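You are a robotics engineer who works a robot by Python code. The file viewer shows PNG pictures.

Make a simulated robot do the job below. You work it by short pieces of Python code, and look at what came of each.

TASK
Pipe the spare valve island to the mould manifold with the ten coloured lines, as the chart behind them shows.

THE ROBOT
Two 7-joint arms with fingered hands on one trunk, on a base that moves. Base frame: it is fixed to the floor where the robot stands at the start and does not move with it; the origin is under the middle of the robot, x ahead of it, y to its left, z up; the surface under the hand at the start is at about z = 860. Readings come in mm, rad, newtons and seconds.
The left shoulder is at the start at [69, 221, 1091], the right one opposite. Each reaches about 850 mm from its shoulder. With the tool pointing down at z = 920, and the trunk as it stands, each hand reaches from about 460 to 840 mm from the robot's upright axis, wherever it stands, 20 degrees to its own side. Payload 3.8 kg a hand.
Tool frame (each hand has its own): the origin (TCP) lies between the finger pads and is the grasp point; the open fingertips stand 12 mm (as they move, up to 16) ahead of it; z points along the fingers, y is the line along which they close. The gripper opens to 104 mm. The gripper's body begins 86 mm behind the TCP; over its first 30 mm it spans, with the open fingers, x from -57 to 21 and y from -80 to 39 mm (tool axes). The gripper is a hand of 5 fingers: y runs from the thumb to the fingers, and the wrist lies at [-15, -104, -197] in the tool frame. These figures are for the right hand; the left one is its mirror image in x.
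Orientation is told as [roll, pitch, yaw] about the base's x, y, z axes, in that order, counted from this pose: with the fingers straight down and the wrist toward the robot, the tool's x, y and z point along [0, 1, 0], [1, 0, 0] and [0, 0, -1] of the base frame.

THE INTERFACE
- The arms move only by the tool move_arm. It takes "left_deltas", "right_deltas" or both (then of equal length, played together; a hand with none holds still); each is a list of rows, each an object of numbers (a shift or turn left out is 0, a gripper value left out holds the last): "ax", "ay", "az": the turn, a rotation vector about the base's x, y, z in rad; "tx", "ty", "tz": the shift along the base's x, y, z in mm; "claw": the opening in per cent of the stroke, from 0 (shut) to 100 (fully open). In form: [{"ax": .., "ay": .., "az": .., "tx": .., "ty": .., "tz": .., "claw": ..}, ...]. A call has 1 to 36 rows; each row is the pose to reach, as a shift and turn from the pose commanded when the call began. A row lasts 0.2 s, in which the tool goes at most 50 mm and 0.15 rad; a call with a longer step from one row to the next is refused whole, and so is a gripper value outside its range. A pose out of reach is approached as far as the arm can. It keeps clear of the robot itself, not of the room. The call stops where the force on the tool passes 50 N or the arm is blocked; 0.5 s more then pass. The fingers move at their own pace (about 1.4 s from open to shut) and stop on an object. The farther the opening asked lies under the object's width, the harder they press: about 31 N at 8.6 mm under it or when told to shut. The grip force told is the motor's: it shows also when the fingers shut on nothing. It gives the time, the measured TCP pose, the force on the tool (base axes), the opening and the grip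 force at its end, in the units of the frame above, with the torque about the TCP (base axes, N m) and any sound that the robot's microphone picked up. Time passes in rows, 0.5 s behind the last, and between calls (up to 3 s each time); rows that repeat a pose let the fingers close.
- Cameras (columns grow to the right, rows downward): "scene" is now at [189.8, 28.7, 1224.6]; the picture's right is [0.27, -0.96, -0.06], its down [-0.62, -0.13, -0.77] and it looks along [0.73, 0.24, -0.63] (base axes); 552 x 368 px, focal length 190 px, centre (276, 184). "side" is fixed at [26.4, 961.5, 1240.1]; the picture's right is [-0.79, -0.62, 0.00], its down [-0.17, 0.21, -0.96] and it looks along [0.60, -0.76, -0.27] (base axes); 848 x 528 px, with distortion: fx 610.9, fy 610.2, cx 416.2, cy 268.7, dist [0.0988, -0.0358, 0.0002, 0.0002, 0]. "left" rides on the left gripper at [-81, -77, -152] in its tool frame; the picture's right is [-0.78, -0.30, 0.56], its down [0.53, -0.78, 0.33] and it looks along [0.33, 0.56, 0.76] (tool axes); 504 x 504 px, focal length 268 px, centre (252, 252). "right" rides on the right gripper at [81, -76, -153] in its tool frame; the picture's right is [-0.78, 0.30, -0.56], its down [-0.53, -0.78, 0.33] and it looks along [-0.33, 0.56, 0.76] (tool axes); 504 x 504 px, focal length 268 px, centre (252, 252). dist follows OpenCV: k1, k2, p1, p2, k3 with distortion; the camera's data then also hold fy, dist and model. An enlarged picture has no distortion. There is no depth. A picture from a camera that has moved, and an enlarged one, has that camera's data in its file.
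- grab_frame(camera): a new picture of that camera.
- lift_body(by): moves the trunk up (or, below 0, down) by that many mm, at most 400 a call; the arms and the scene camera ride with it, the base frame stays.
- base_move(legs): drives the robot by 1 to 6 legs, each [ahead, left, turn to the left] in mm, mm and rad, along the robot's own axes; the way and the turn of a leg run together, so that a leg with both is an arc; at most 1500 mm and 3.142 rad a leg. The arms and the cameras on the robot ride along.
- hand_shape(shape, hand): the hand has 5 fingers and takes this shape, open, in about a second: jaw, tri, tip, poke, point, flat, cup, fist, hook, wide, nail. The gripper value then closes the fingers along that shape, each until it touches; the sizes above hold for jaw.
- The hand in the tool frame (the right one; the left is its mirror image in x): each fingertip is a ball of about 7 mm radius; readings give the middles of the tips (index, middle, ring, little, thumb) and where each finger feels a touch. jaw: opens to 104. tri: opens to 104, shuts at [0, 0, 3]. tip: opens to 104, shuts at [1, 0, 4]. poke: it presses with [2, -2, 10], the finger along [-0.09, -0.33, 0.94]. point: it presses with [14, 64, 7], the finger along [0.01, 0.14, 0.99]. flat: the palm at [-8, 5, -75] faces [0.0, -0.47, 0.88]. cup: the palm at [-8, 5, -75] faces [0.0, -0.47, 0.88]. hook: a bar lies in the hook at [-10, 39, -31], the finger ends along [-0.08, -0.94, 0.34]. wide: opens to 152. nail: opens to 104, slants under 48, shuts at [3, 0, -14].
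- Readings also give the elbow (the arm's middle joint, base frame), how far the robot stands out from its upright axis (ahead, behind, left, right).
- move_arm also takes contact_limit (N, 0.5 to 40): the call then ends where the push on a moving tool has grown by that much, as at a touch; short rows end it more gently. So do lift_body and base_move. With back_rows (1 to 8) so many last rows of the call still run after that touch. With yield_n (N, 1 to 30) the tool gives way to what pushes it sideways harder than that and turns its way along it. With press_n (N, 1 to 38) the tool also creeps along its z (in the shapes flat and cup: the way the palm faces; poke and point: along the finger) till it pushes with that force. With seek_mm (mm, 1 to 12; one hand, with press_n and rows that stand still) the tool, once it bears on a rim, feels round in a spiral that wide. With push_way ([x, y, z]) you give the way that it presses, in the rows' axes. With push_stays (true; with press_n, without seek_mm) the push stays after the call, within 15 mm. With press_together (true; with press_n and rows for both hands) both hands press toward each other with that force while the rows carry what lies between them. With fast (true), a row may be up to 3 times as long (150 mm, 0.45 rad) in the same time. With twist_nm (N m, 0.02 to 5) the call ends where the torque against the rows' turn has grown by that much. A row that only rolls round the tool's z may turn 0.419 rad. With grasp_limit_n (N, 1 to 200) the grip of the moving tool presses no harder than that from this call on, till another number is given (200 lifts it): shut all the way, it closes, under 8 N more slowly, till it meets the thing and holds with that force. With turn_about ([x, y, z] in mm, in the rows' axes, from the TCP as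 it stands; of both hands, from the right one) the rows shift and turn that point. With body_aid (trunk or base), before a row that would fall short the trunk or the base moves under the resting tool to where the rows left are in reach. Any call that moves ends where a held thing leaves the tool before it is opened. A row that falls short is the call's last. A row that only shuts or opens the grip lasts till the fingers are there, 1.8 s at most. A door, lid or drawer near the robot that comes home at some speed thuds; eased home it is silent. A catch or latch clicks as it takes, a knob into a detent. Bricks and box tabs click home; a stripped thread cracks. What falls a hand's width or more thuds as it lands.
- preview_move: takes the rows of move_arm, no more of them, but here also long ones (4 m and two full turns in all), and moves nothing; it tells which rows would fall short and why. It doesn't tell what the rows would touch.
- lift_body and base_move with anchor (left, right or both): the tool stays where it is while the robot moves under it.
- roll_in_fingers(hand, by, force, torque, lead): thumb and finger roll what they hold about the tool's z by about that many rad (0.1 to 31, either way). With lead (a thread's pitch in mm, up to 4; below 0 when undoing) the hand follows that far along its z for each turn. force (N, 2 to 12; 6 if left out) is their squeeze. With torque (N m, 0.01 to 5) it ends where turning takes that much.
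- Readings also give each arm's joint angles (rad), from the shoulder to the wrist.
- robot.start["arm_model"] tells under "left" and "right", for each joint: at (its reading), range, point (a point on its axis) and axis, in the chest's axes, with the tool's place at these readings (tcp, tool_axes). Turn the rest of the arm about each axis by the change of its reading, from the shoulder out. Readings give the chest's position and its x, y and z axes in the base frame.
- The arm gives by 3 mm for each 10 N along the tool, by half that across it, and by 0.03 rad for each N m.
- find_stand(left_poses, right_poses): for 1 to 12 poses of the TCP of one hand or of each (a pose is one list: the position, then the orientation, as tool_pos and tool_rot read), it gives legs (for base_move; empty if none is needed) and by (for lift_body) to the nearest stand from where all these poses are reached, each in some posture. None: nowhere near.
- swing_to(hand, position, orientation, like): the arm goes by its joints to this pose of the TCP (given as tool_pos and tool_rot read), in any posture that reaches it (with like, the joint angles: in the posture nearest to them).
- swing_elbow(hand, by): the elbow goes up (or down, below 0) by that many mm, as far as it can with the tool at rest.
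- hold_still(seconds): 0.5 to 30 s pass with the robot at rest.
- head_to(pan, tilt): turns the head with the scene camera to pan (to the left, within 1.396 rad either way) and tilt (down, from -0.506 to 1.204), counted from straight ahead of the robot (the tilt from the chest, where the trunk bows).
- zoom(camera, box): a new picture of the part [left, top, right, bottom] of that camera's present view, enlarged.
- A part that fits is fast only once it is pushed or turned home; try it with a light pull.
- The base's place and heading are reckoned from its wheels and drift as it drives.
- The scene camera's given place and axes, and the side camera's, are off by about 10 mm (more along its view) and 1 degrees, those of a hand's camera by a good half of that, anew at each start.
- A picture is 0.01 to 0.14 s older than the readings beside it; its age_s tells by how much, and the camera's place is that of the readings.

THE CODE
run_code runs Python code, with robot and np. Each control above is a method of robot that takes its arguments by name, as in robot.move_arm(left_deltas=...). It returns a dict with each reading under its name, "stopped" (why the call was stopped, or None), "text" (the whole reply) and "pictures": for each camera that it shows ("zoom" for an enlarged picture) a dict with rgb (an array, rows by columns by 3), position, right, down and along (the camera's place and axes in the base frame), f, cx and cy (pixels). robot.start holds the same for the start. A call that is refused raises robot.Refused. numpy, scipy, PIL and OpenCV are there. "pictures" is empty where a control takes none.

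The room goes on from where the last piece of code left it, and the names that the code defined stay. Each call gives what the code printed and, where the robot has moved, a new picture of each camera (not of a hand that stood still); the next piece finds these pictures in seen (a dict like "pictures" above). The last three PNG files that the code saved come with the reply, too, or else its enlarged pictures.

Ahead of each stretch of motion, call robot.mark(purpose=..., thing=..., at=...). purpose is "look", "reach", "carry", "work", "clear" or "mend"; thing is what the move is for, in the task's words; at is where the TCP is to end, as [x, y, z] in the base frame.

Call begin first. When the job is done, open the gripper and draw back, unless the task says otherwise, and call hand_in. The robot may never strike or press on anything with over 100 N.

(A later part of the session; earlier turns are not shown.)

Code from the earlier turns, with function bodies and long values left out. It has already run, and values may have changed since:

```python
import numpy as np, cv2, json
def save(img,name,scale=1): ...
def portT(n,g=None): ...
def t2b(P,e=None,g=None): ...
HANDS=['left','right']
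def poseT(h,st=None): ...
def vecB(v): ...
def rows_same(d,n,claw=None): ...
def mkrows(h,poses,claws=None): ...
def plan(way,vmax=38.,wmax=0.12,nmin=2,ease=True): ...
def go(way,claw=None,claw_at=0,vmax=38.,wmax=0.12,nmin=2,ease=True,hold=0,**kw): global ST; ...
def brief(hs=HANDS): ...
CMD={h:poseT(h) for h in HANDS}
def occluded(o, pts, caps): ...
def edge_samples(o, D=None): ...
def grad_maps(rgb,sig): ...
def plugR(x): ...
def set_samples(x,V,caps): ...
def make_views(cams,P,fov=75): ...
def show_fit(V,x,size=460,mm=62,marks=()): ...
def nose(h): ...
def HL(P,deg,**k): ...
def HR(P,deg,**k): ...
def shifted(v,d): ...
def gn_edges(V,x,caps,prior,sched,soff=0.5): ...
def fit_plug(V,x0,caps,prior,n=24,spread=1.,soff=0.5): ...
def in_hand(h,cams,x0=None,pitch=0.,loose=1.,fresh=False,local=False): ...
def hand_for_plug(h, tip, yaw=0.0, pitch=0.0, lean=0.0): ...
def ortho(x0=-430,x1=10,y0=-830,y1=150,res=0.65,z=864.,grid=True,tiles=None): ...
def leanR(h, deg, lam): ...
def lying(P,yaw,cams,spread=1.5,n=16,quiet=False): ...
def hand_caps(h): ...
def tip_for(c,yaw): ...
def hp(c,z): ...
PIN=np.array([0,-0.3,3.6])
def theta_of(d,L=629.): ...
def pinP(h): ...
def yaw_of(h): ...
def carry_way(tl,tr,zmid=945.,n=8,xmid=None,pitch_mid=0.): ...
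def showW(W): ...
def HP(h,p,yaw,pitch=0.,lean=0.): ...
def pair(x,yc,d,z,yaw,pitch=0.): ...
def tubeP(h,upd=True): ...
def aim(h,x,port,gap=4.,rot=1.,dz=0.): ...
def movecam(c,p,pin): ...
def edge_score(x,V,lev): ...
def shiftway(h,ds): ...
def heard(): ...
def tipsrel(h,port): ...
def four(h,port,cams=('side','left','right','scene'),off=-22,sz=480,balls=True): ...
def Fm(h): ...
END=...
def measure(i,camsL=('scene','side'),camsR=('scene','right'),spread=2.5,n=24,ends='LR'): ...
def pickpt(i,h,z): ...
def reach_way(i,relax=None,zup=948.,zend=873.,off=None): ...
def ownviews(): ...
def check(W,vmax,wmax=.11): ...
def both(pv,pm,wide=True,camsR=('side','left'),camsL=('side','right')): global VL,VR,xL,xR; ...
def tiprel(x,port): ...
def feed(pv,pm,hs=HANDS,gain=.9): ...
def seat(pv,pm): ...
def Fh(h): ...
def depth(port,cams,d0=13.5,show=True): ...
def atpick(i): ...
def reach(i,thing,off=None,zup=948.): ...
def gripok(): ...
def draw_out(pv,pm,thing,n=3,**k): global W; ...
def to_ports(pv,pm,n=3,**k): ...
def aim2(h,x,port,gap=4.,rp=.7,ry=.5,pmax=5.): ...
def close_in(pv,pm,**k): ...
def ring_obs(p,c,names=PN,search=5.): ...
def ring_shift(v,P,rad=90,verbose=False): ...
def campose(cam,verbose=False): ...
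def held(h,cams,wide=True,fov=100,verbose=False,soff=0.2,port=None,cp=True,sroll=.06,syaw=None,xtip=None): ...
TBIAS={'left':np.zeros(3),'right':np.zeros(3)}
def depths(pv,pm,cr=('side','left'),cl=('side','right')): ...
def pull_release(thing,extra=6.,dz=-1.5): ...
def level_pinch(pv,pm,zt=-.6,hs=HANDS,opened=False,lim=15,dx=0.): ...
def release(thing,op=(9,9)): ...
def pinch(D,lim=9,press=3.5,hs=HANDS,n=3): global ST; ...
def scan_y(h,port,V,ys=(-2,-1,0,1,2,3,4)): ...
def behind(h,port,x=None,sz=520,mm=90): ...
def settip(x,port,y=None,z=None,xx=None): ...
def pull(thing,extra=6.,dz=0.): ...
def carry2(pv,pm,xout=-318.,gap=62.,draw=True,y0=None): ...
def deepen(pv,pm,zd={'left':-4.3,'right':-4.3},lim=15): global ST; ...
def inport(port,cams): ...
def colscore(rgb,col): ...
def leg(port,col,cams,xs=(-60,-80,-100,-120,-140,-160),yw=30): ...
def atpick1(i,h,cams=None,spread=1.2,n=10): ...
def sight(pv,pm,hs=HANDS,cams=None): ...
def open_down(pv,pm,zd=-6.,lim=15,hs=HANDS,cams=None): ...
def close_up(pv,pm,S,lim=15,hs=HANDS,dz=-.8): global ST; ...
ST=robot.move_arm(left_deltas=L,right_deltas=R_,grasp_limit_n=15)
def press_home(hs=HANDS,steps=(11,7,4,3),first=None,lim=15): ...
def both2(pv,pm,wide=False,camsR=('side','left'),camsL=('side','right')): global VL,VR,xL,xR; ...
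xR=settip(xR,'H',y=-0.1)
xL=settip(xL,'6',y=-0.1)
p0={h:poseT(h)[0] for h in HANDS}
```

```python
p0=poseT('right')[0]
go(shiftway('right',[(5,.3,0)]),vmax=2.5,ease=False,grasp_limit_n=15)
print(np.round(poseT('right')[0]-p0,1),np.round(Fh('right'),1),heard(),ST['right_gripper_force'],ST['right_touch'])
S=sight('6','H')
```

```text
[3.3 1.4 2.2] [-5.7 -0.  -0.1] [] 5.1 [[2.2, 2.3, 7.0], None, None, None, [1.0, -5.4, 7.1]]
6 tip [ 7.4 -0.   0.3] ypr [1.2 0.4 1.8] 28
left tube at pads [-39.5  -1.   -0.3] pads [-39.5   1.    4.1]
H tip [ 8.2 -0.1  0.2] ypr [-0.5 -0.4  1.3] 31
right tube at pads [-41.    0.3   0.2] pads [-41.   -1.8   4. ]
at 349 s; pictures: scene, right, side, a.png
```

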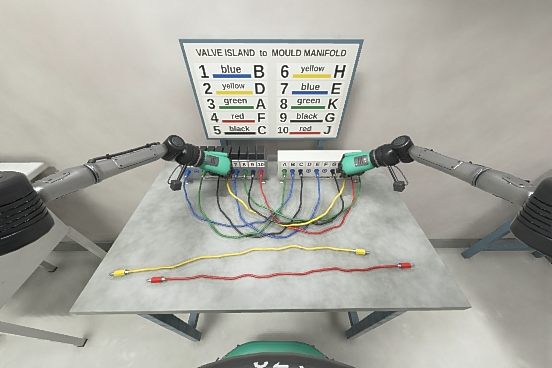

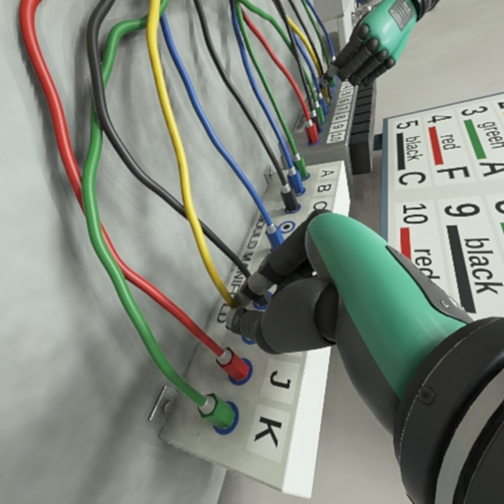

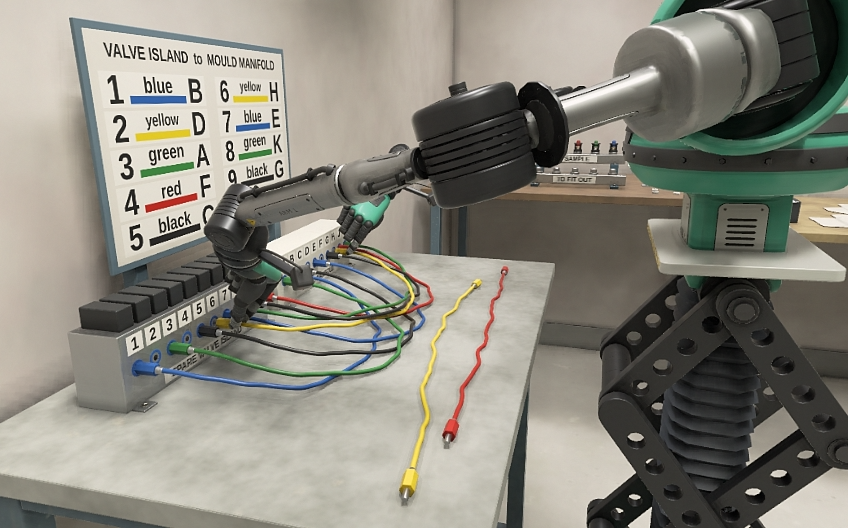

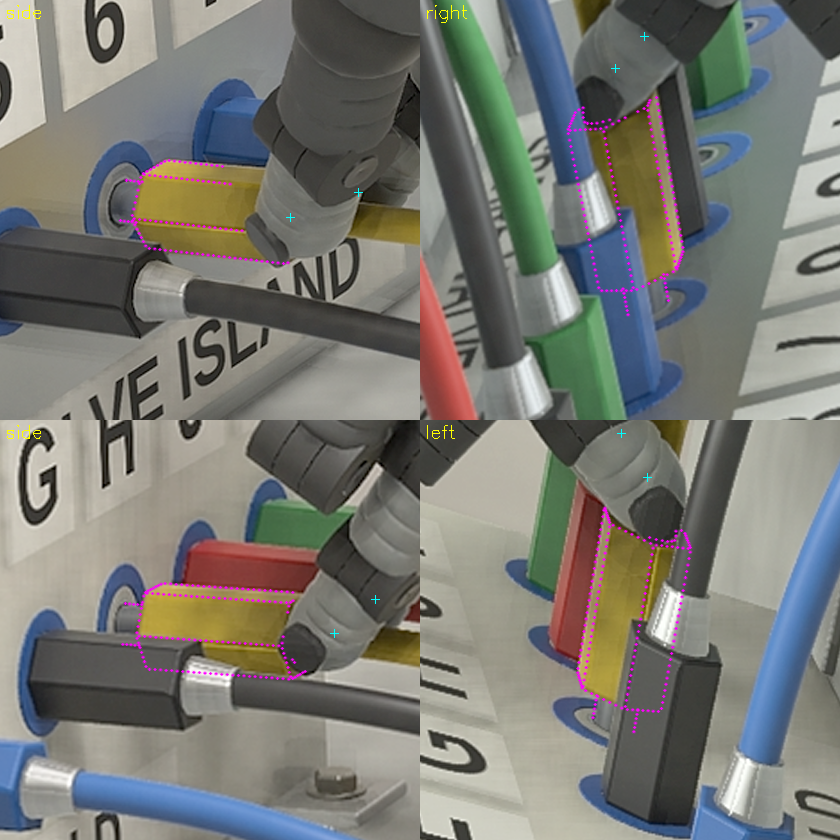

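```python
def open_down(pv,pm,zd=-4.5,lim=15,hs=HANDS,cams=None,xt={'left':-42.,'right':-42.}):
    W={}
    for h,p in(('left',pv),('right',pm)):
        if h not in hs: continue
        m=tipsrel(h,p).mean(0)+TBIAS[h];rel=min(Fh(h)[0],0)*.45
        d=np.array([float(np.clip(xt[h]-m[0],-2,2))+rel,-np.clip(m[1],-1.5,1.5)*.5,zd-m[2]]);print(h,'pads mid',np.round(m,1),'shift',np.round(d,1))
        W.update(shiftway(h,[(rel*.7-.2,0,-.3),d]))
    go(W,claw={h:7 for h in hs},vmax=[3,4],nmin=3,grasp_limit_n=lim)
    return sight(pv,pm,cams=cams)
S=open_down('6','H',zd=-4.,xt={'left':-41.,'right':-41.})
```

```text
left pads mid [-39.5   1.    4.1] shift [-2.3 -0.5 -8.1]
right pads mid [-41.   -1.8   4. ] shift [-2.5  0.8 -8. ]
6 tip [ 7.2 -0.1  0.3] ypr [0.5 3.  2.4] 32
left tube at pads [-40.4  -0.5  -2.6] pads [-40.4   1.6  -3.1]
H tip [8.6 0.  0.2] ypr [-0.2  2.5 -0.7] 18
right tube at pads [-38.3   0.2  -2.1] pads [-38.3   1.   -1.1]
at 350 s; pictures: scene, right, left, side, a.png
```

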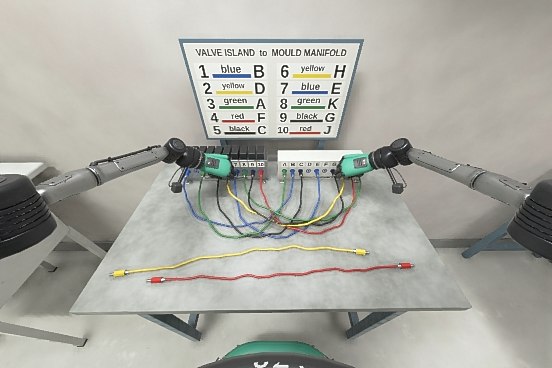

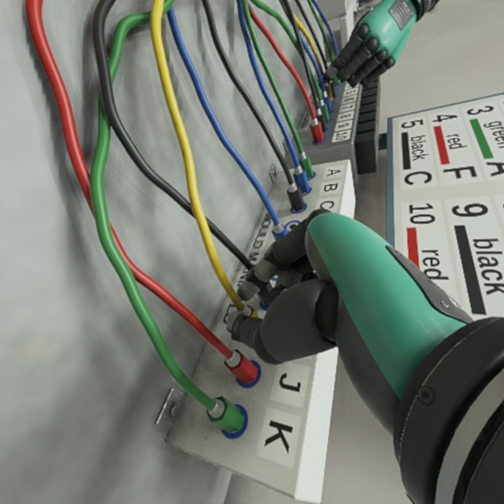

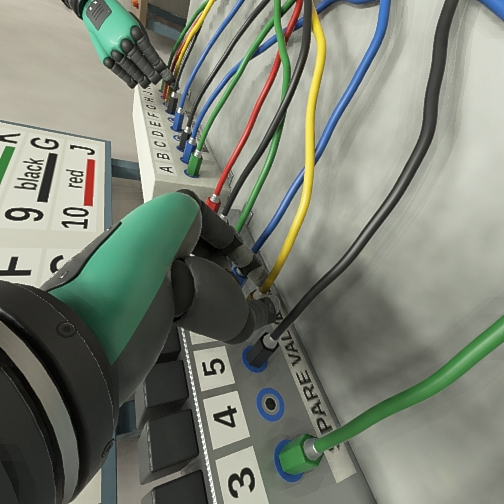

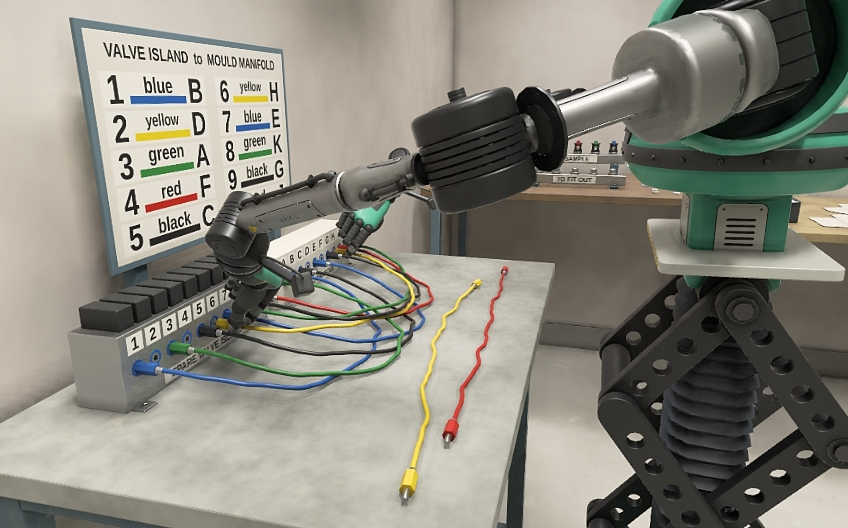

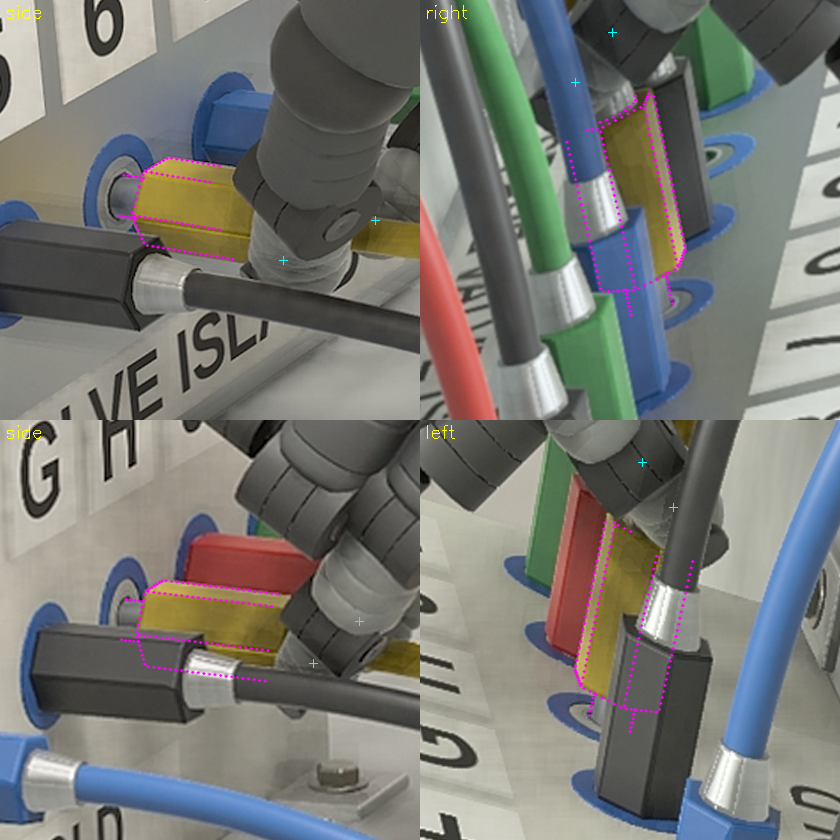

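```python
def close_up(pv,pm,S,lim=15,hs=HANDS,dz=-.8,dx={}):
    global ST
    a={};up={}
    for h in hs:
        e,t=S[h];e=np.array([dx.get(h,0),np.clip(e[1],-2,2)*.5,np.clip(e[2]+dz,-3,3)]);u=e+[.5,-np.clip(t[1],-2,2)*.5,-t[2]-.4];up[h]=u
        a[h+'_deltas']=rows_same(e,1)+rows_same(e,2,claw=0)+rows_same(.5*(e+u),1)+rows_same(u,1)
    ST=robot.move_arm(**a,grasp_limit_n=lim)
    for h in hs: CMD[h]=(CMD[h][0]+up[h],CMD[h][1])
    for h,p in(('left',pv),('right',pm)): print(h,np.round(Fh(h),1),ST[h+'_gripper_force'],np.round(tipsrel(h,p),1).tolist(),ST.get(h+'_touch'))
close_up('6','H',S,dx={'left':-.7,'right':-1.5},dz=-.6)
S=sight('6','H')
```

```text
left [-0.4 -0.4  0.1] 9.8 [[-43.1, -8.0, -2.8], [-41.3, 8.8, -1.5]] [[2.1, 3.6, 5.0], None, None, None, [1.2, -4.2, 4.0]]
right [-2.6  0.7 -0.8] 14.6 [[-43.6, 4.9, -2.9], [-42.6, -11.4, -1.3]] [[-0.7, -1.8, 4.2], None, None, None, [-2.4, -7.4, 3.0]]
6 tip [7.3 0.  0. ] ypr [1.6 0.8 1.9] 34
left tube at pads [-42.2  -1.3  -1. ] pads [-42.2   0.4  -3. ]
H tip [ 8.  -0.   0.2] ypr [0.1 1.1 1.6] 50
right tube at pads [-41.3  -0.1  -1. ] pads [-41.3  -3.   -3.1]
at 352 s; pictures: scene, right, left, side, a.png
```

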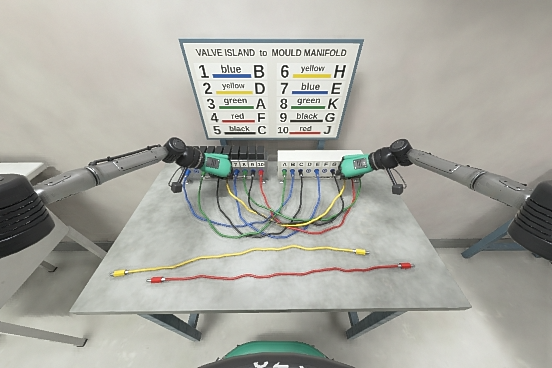

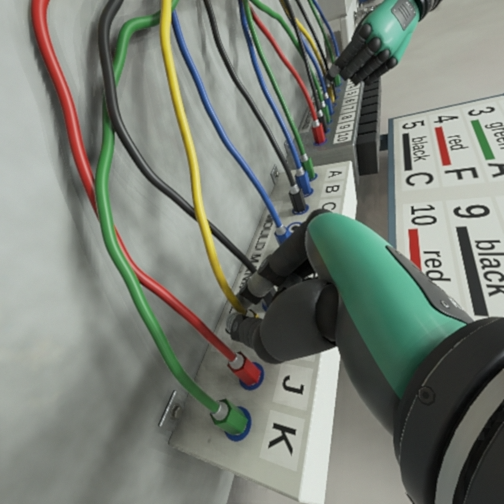

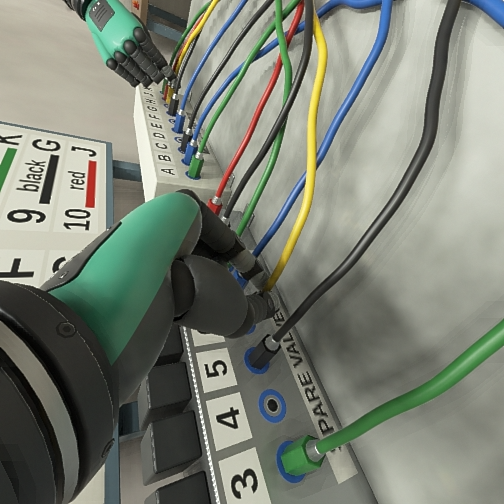

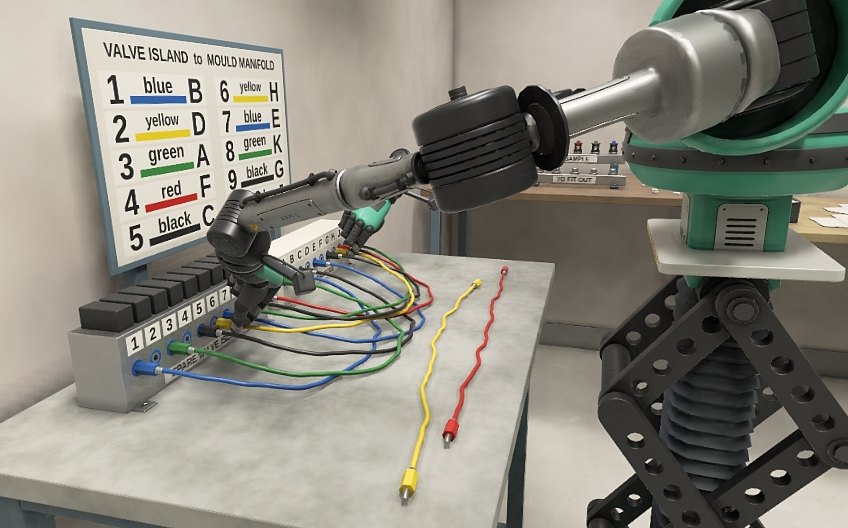

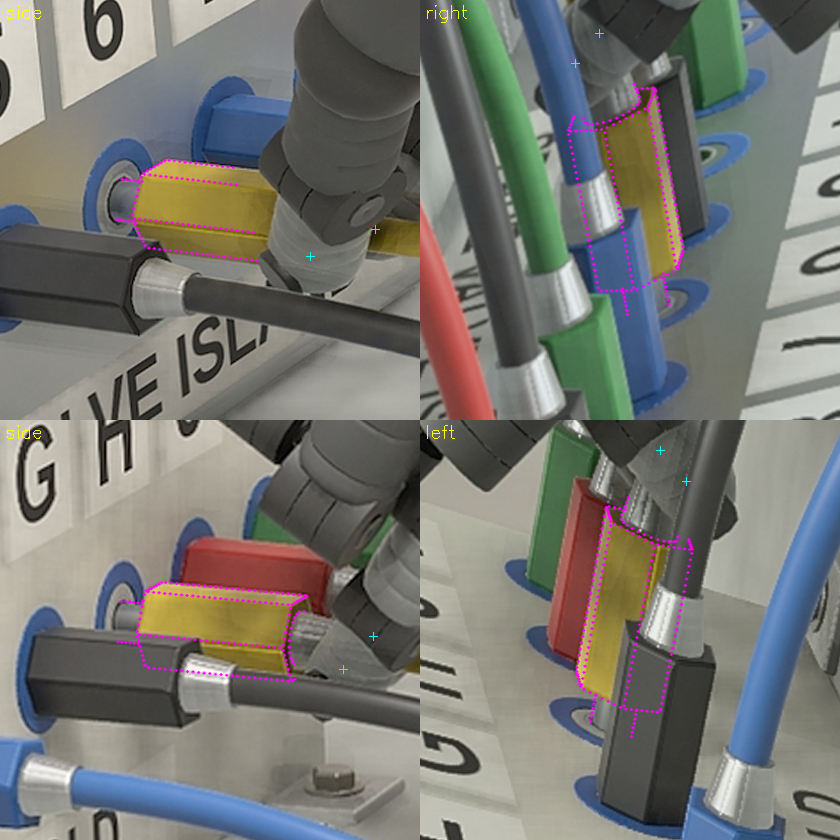

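```python
sn=press_home(first={'left':(.4,.6),'right':(.8,.5)})
print(sn);depths('6','H')
```

```text
0 ['heard: snap']  | left F [-11.6  -1.3   0.2] x -37.2 gf 15.2 tips [-2.8  7.4  5. ] [-1.4 -8.5  3. ] | right F [-9.1  0.3 -1.6] x -35.4 gf 15.5 tips [2.7 1.5 4. ] [  0.8 -11.9   2.8]
1 ['heard: snap']  | left F [-14.2  -0.5  -1.5] x -31.6 gf 14.9 tips [-2.8  7.4  5. ] [-1.4 -8.5  3. ] | right F [-19.6   1.5  -1.4] x -31.8 gf 14.7 tips [2.7 1.5 4. ] [  0.8 -11.9   2.8]
2
6 depth [13.9 -0.  -0. ] ypr [ 0.  -0.1  5. ] 34 [('side', (6, [-0.0, -0.2])), ('right', (5, [0.1, -0.1]))]
H depth [13.8 -0.1 -0. ] ypr [-0.1 -1.   4. ] 59 [('side', (4, [0.0, -0.0])), ('left', (4, [-0.1, 0.0]))]
at 355 s; pictures: scene, right, left, side, b.png
```

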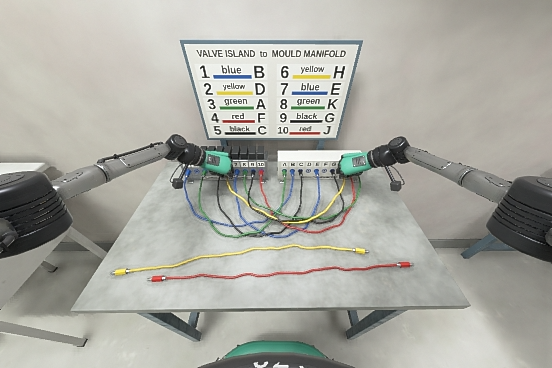

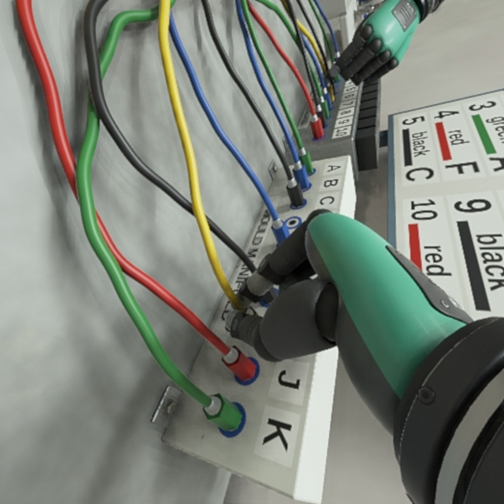

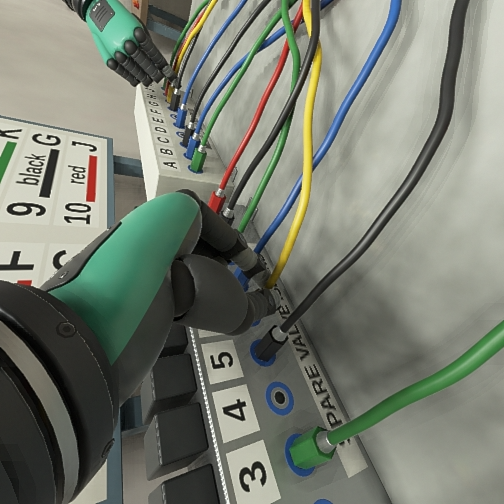

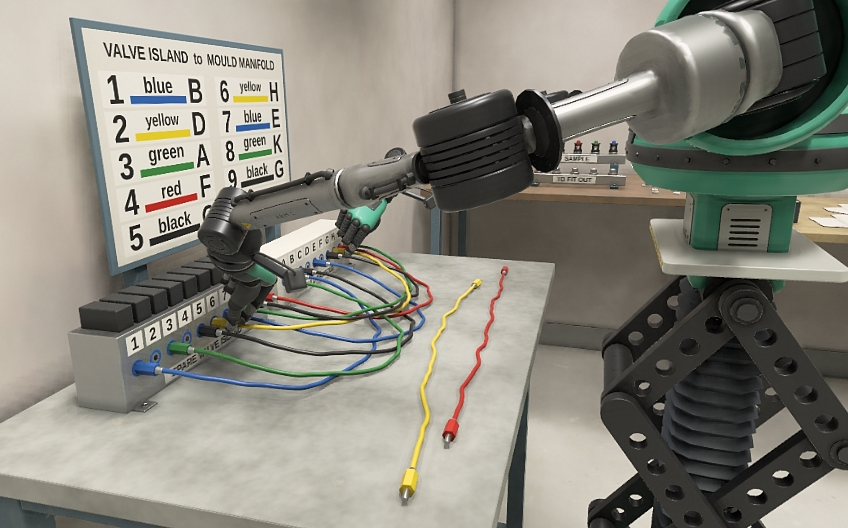

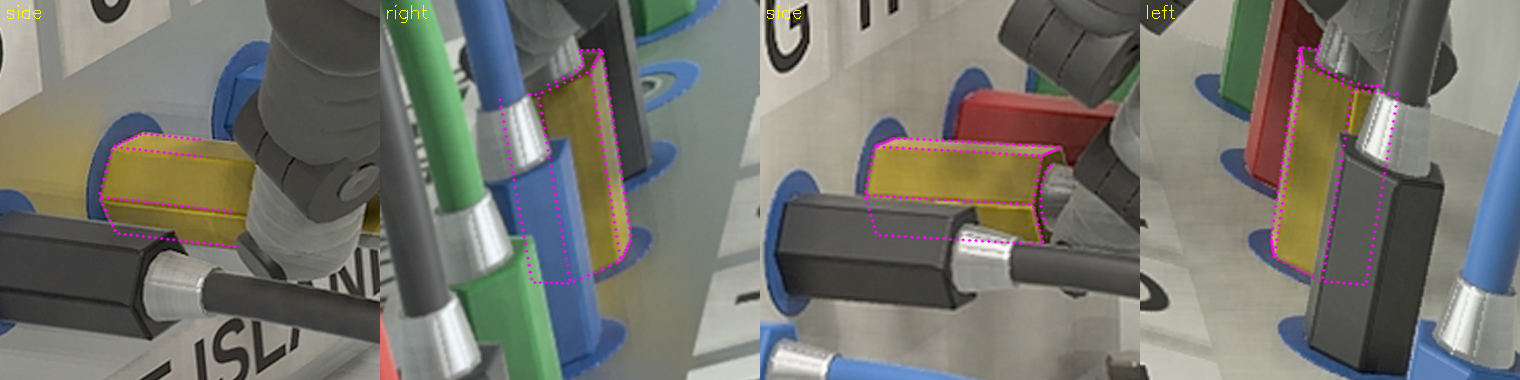

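```python
f=pull('yellow line at 6 and H',extra=9.5)
depths('6','H')
END[8,'L']=(-373,79,97);END[8,'R']=(-319,-592,-101)
save(measure(8,camsR=('scene','side')),'a.png')
W=reach_way(8);showW(W);check({h:W[h][1:] for h in W},[16,40,40,12],.13)
```

```text
pull [array([5.9, 0.6, 1. ]), array([ 5.6, -1.2, -0.1])] [15.7, 14.5] []
6 depth [13.8  0.1  0.1] ypr [0.8 1.1 4.3] 38 [('side', (6, [0.0, -0.2])), ('right', (5, [0.1, -0.0]))]
H depth [13.8 -0.2  0.3] ypr [-1.2  0.7  7.8] 58 [('side', (6, [-0.0, -0.1])), ('left', (4, [-0.1, 0.0]))]
lying [-371.9   76.9  867.2] [97.3 -0.  -2.1] 75 [-0.1 -0.1 -0.  -0.5]
lying [-317.5 -590.   867. ] [-97.6   0.4   1.3] 66 [-0.1  0.  -0.1 -0.3]
left [([-41.0, -162.0, 911.0], -4), ([-49.0, -162.0, 938.0], 0), ([-205.0, -53.0, 948.0], 48), ([-369.0, 57.0, 903.0], 97), ([-369.0, 57.0, 873.0], 97)]
right [([-43.0, -600.0, 906.0], 1), ([-51.0, -600.0, 938.0], 0), ([-179.0, -585.0, 948.0], -48), ([-315.0, -570.0, 903.0], -97), ([-315.0, -570.0, 873.0], -97)]
23 rows
every row is in reach
at 356 s; pictures: scene, right, left, side, b.png, a.png
```

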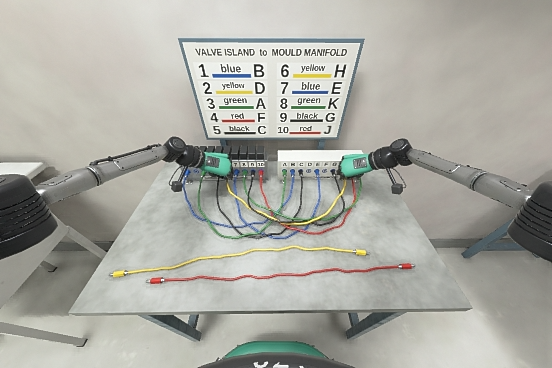

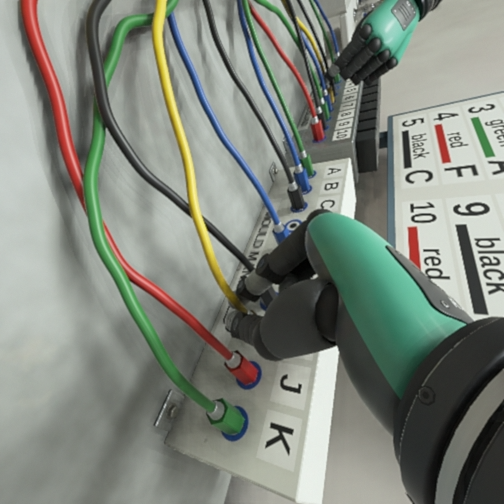

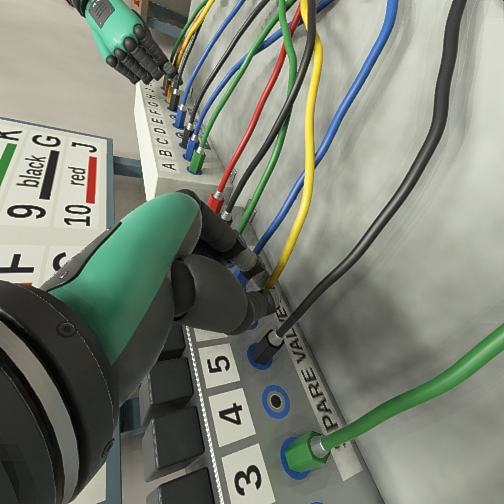

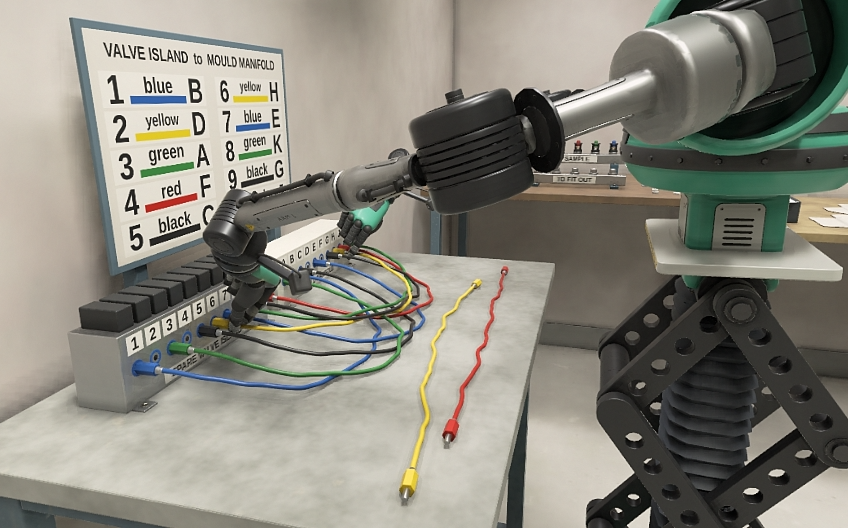

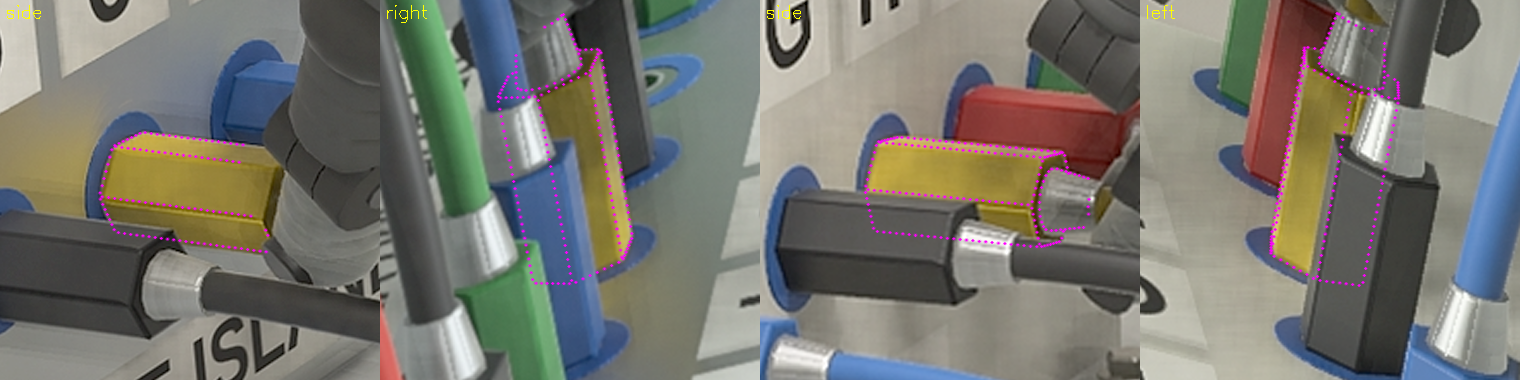

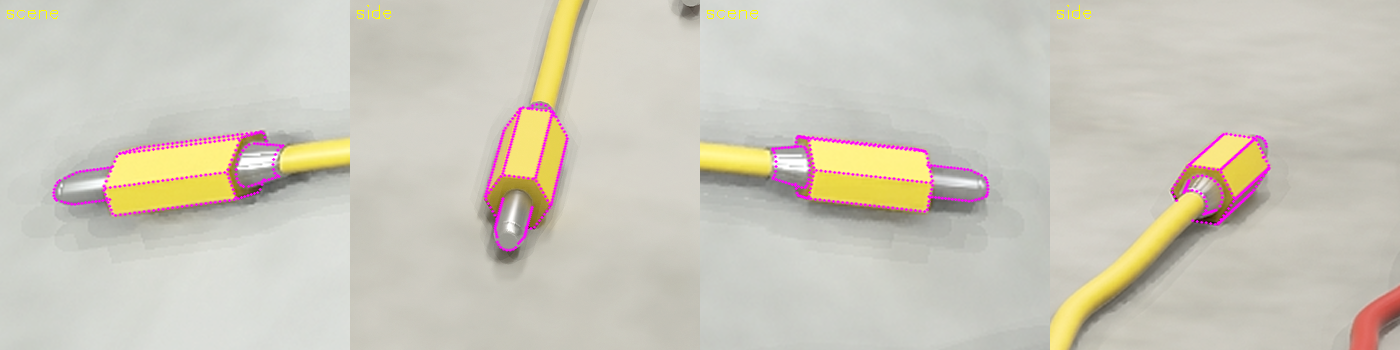

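```python
release('yellow line at 6 and H')
D=reach(8,'yellow line for 2 and D')
```

```text
t 362.3 stopped None []
  left pinch [-368.1   57.4  872.9] err [ 1.3  0.8 -0.1] F [ 0.2 -0.4 -0.3] w 8.0 gf 0.2 tips [-1.3 10.6  3.6] [  0.2 -13.3   3. ] q [ 0.98  1.47 -1.8   2.31  0.04 -1.41  1.29]
  right pinch [-313.5 -568.9  876.3] err [1.3 0.7 3.4] F [ 0.7  0.3 -1.1] w 11.7 gf 0.0 tips [ 0.5 12.   4.4] [  0.9 -12.7   3.2] q [ 1.13  0.81 -1.82  2.1   0.29 -1.8   1.37]
lying [-371.3   76.6  867.2] [97.6 -0.6  0.6] 64 [-0.5 -0.2  0.3 -0.2]
left to go [-0.8 -0.9] z 872.9 seen shift [ 0.7 -0.3]
lying [-318.4 -591.9  866.8] [-100.7    0.3   -0. ] 12 [0.1 0. ]
right to go [-1.9 -1.6] z 876.3 seen shift [-0.9 -1.9]
at 362 s; pictures: scene, right, left, side, a.png
```

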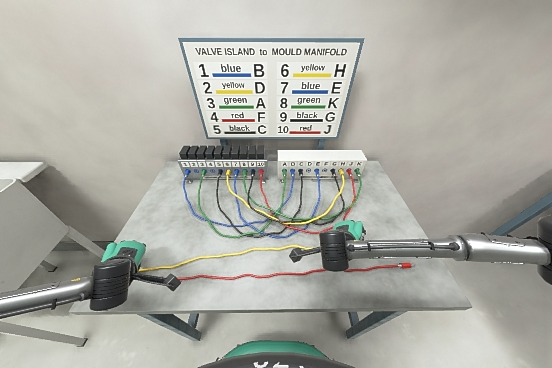

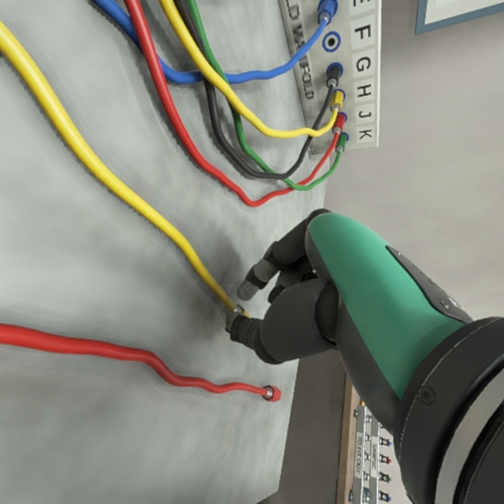

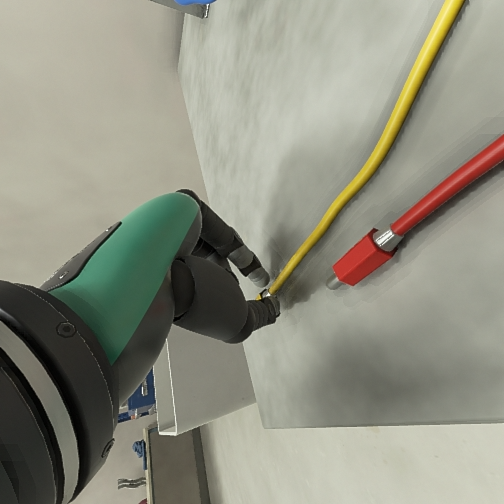

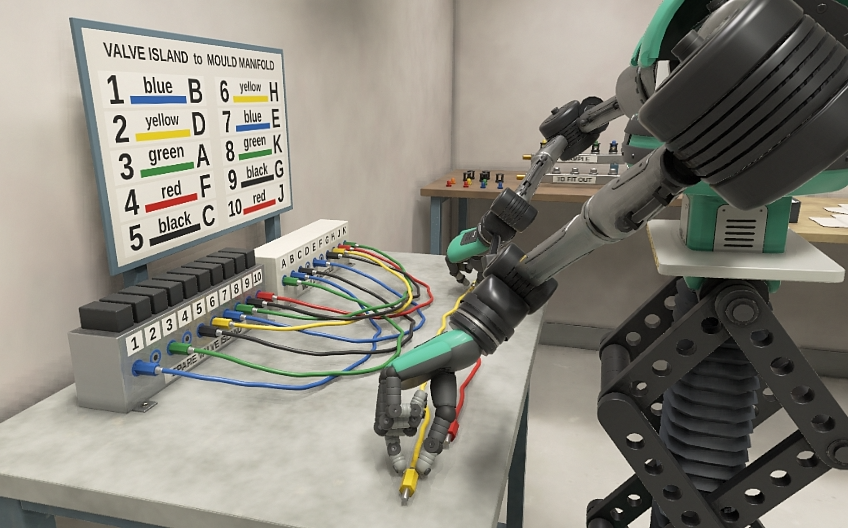

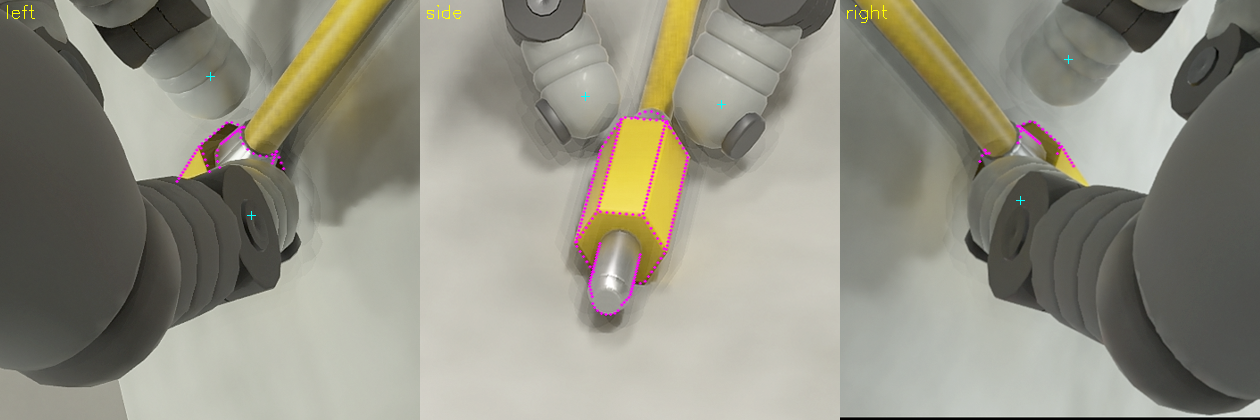

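```python
D['right']=D['right']*[1,.6]
pinch(D,press=4.)
def carry_free(pv,pm,gap=62.):
    a,b=pinP('left'),pinP('right');ya,yb=yaw_of('left'),yaw_of('right')
    tl=portT(pv)+[-gap,0,2.5];tr=portT(pm)+[-gap,0,2.5];d0=np.linalg.norm((a-b)[:2]);d1=tl[1]-tr[1];y0=(a[1]+b[1])/2;y1=(tl[1]+tr[1])/2;dy=y1-y0;xm=(a[0]+b[0])/2
    ws=[(HP('left',[a[0]+8+.25*(xm-a[0]),a[1]-2,905],ya-4),HP('right',[b[0]+8+.25*(xm-b[0]),b[1]+3,905],yb+4))]
    ws+=[pair(.5*(xm-262)-2,y0+.3*dy,d0-22,955,78,0),pair(-258,y0+.62*dy,588,992,60,4),pair(-200,y0+.85*dy,586-.45*(586-d1),992,36,8),pair(-135,y0+.97*dy,586-.85*(586-d1),968,14,5),pair(-84,y1,d1+4,944,2,0)]
    return {'left':[w[0] for w in ws]+[HP('left',tl,0,-1.5)],'right':[w[1] for w in ws]+[HP('right',tr,0,-1.5)]}
VF=[14,28,30,32,32,28,14]
print(gripok());W=carry_free('2','D');showW(W);check(W,VF)
for l,r in zip(W['left'],W['right']): print(round(np.linalg.norm((l[0]+l[1]@PIN)-(r[0]+r[1]@PIN))),end=' ')
print(np.linalg.norm(pinP('left')-pinP('right')))
```

```text
t 364.4 stopped None ['left_mean force: [0.81, 0.27, 4.62]', 'left_touch: [[-2.0, 6.3, 7.6], -, -, -, [0.6, -3.8, 6.1]]', 'right_mean force: [0.6, -0.15, 5.69]', 'right_touch: [[1.6, 7.6, 9.2], -, -, -, [0.2, -3.4, 5.7]]']
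  left pinch [-369.7   55.4  869.9] err [0. 0. 0.] F [ 1.3 -0.   2.9] w 0.0 gf 9.4 tips [-1.2  8.6  4.8] [ 0.1 -9.9  3.8] q [ 0.97  1.46 -1.8   2.3   0.03 -1.41  1.3 ]
  right pinch [-314.2 -569.7  869.5] err [0. 0. 0.] F [ 0.7 -0.1  4.1] w 0.0 gf 8.7 tips [0.8 9.8 5.5] [-0.1 -8.2  4.4] q [ 1.12  0.81 -1.82  2.1   0.27 -1.8   1.38]
True
left [([-355.0, 53.0, 905.0], 93), ([-304.0, 47.0, 955.0], 78), ([-258.0, 39.0, 992.0], 59), ([-200.0, 7.0, 992.0], 36), ([-135.0, -21.0, 968.0], 13), ([-84.0, -30.0, 944.0], 2), ([-62.0, -32.0, 913.0], 0)]
right [([-313.0, -567.0, 905.0], -93), ([-304.0, -559.0, 955.0], -78), ([-258.0, -549.0, 992.0], -59), ([-200.0, -515.0, 992.0], -36), ([-135.0, -486.0, 968.0], -13), ([-84.0, -477.0, 944.0], -2), ([-62.0, -475.0, 913.0], 0)]
22 rows
every row is in reach

622 606 588 522 465 447 443 627.5935712180702
at 364 s; pictures: scene, right, left, side
```

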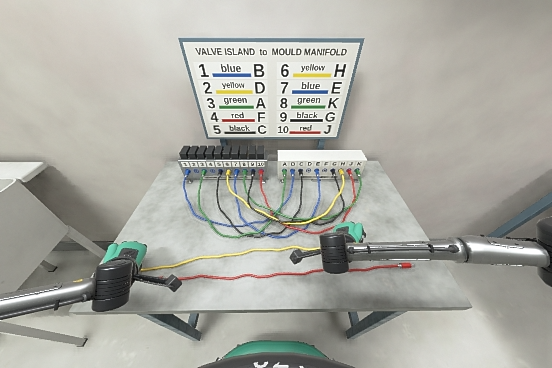

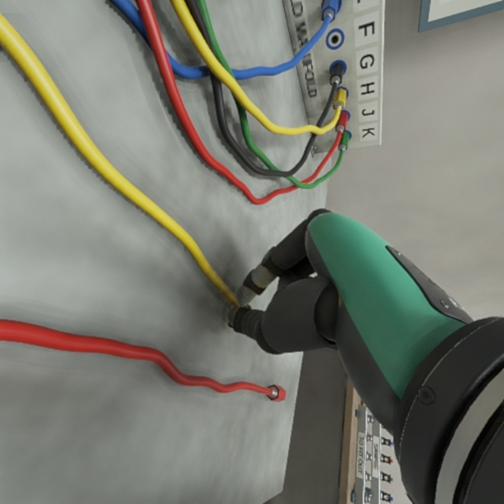

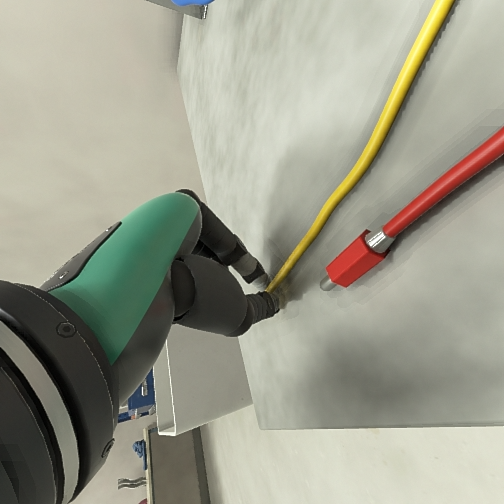

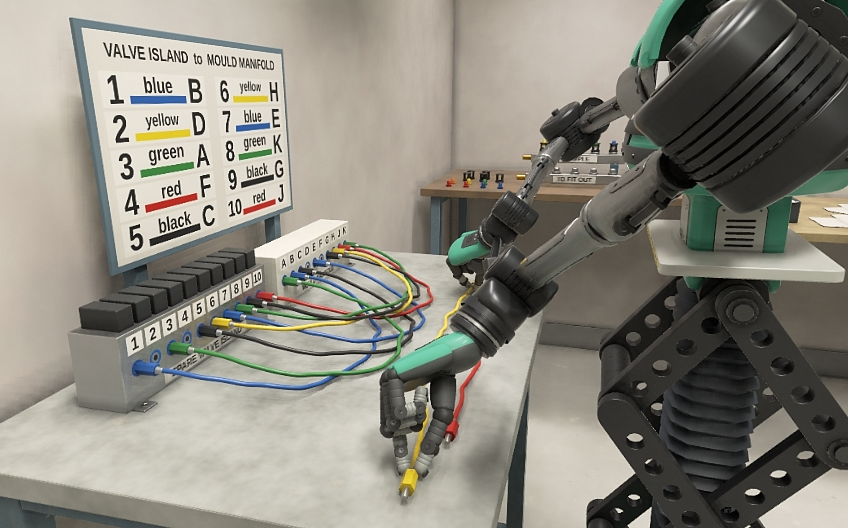

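```python
W['left'][-1]=HP('left',portT('2')+[-61,-2,4],-2.5,-3);W['right'][-1]=HP('right',portT('D')+[-61,1,4.5],1.5,-3)
robot.mark(purpose='carry',thing='yellow line to ports 2 and D',at=t2b(W['left'][-1][0]).tolist())
go(W,vmax=VF,wmax=.11);brief();print(gripok());both2('2','D',wide=True)
```

```text
t 369.7 stopped None ['left_touch: [[-0.7, 3.5, 7.8], -, -, -, [-1.0, -3.5, 6.8]]', 'right_touch: [[1.1, 4.5, 7.4], -, -, -, [-0.3, -3.2, 6.9]]']
  left pinch [-60.1 -31.6 912.2] err [ 0.9  2.3 -2.1] F [ 0.1 -0.9 -1.2] w 0.0 gf 4.1 tips [-1.2  7.   5.3] [ 0.1 -9.9  3.8] q [ 1.16  0.89 -1.4   1.01  2.26 -0.85 -2.09]
  right pinch [ -62.  -475.5  913.7] err [-1.  -1.1 -1.1] F [-0.6 -0.5 -1. ] w 0.0 gf 4.0 tips [0.8 9.8 5.5] [-0.1 -8.2  4.4] q [ 1.78  0.44 -2.52  1.23  0.33  0.38  0.65]
True
left tip [-11.6   1.1  -3. ] ypr [ 1.2 -0.2  1. ] tube [-58.6   0.1  -2.8] ->c [19.9 -0.  -0.1] hand y/p [-2.  -2.8] [45, 45, 45, 43, 21] off [ 0. -0.  0. -0.] [('side', (4, [0.1, -0.2])), ('right', (2, [-0.0, -0.0]))]
right tip [-13.6  -0.4   2.5] ypr [-0.8  4.9 -1.9] tube [-59.6   0.   -1.5] ->c [19.2  0.2  0.1] hand y/p [ 1.5 -2.7] [89, 87, 86, 86, 79] off [-0.   0.1 -0.1 -0. ] [('side', (7, [0.1, -0.1])), ('left', (5, [-0.0, 0.0]))]
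at 370 s; pictures: scene, right, left, side, a.png, b.png
```

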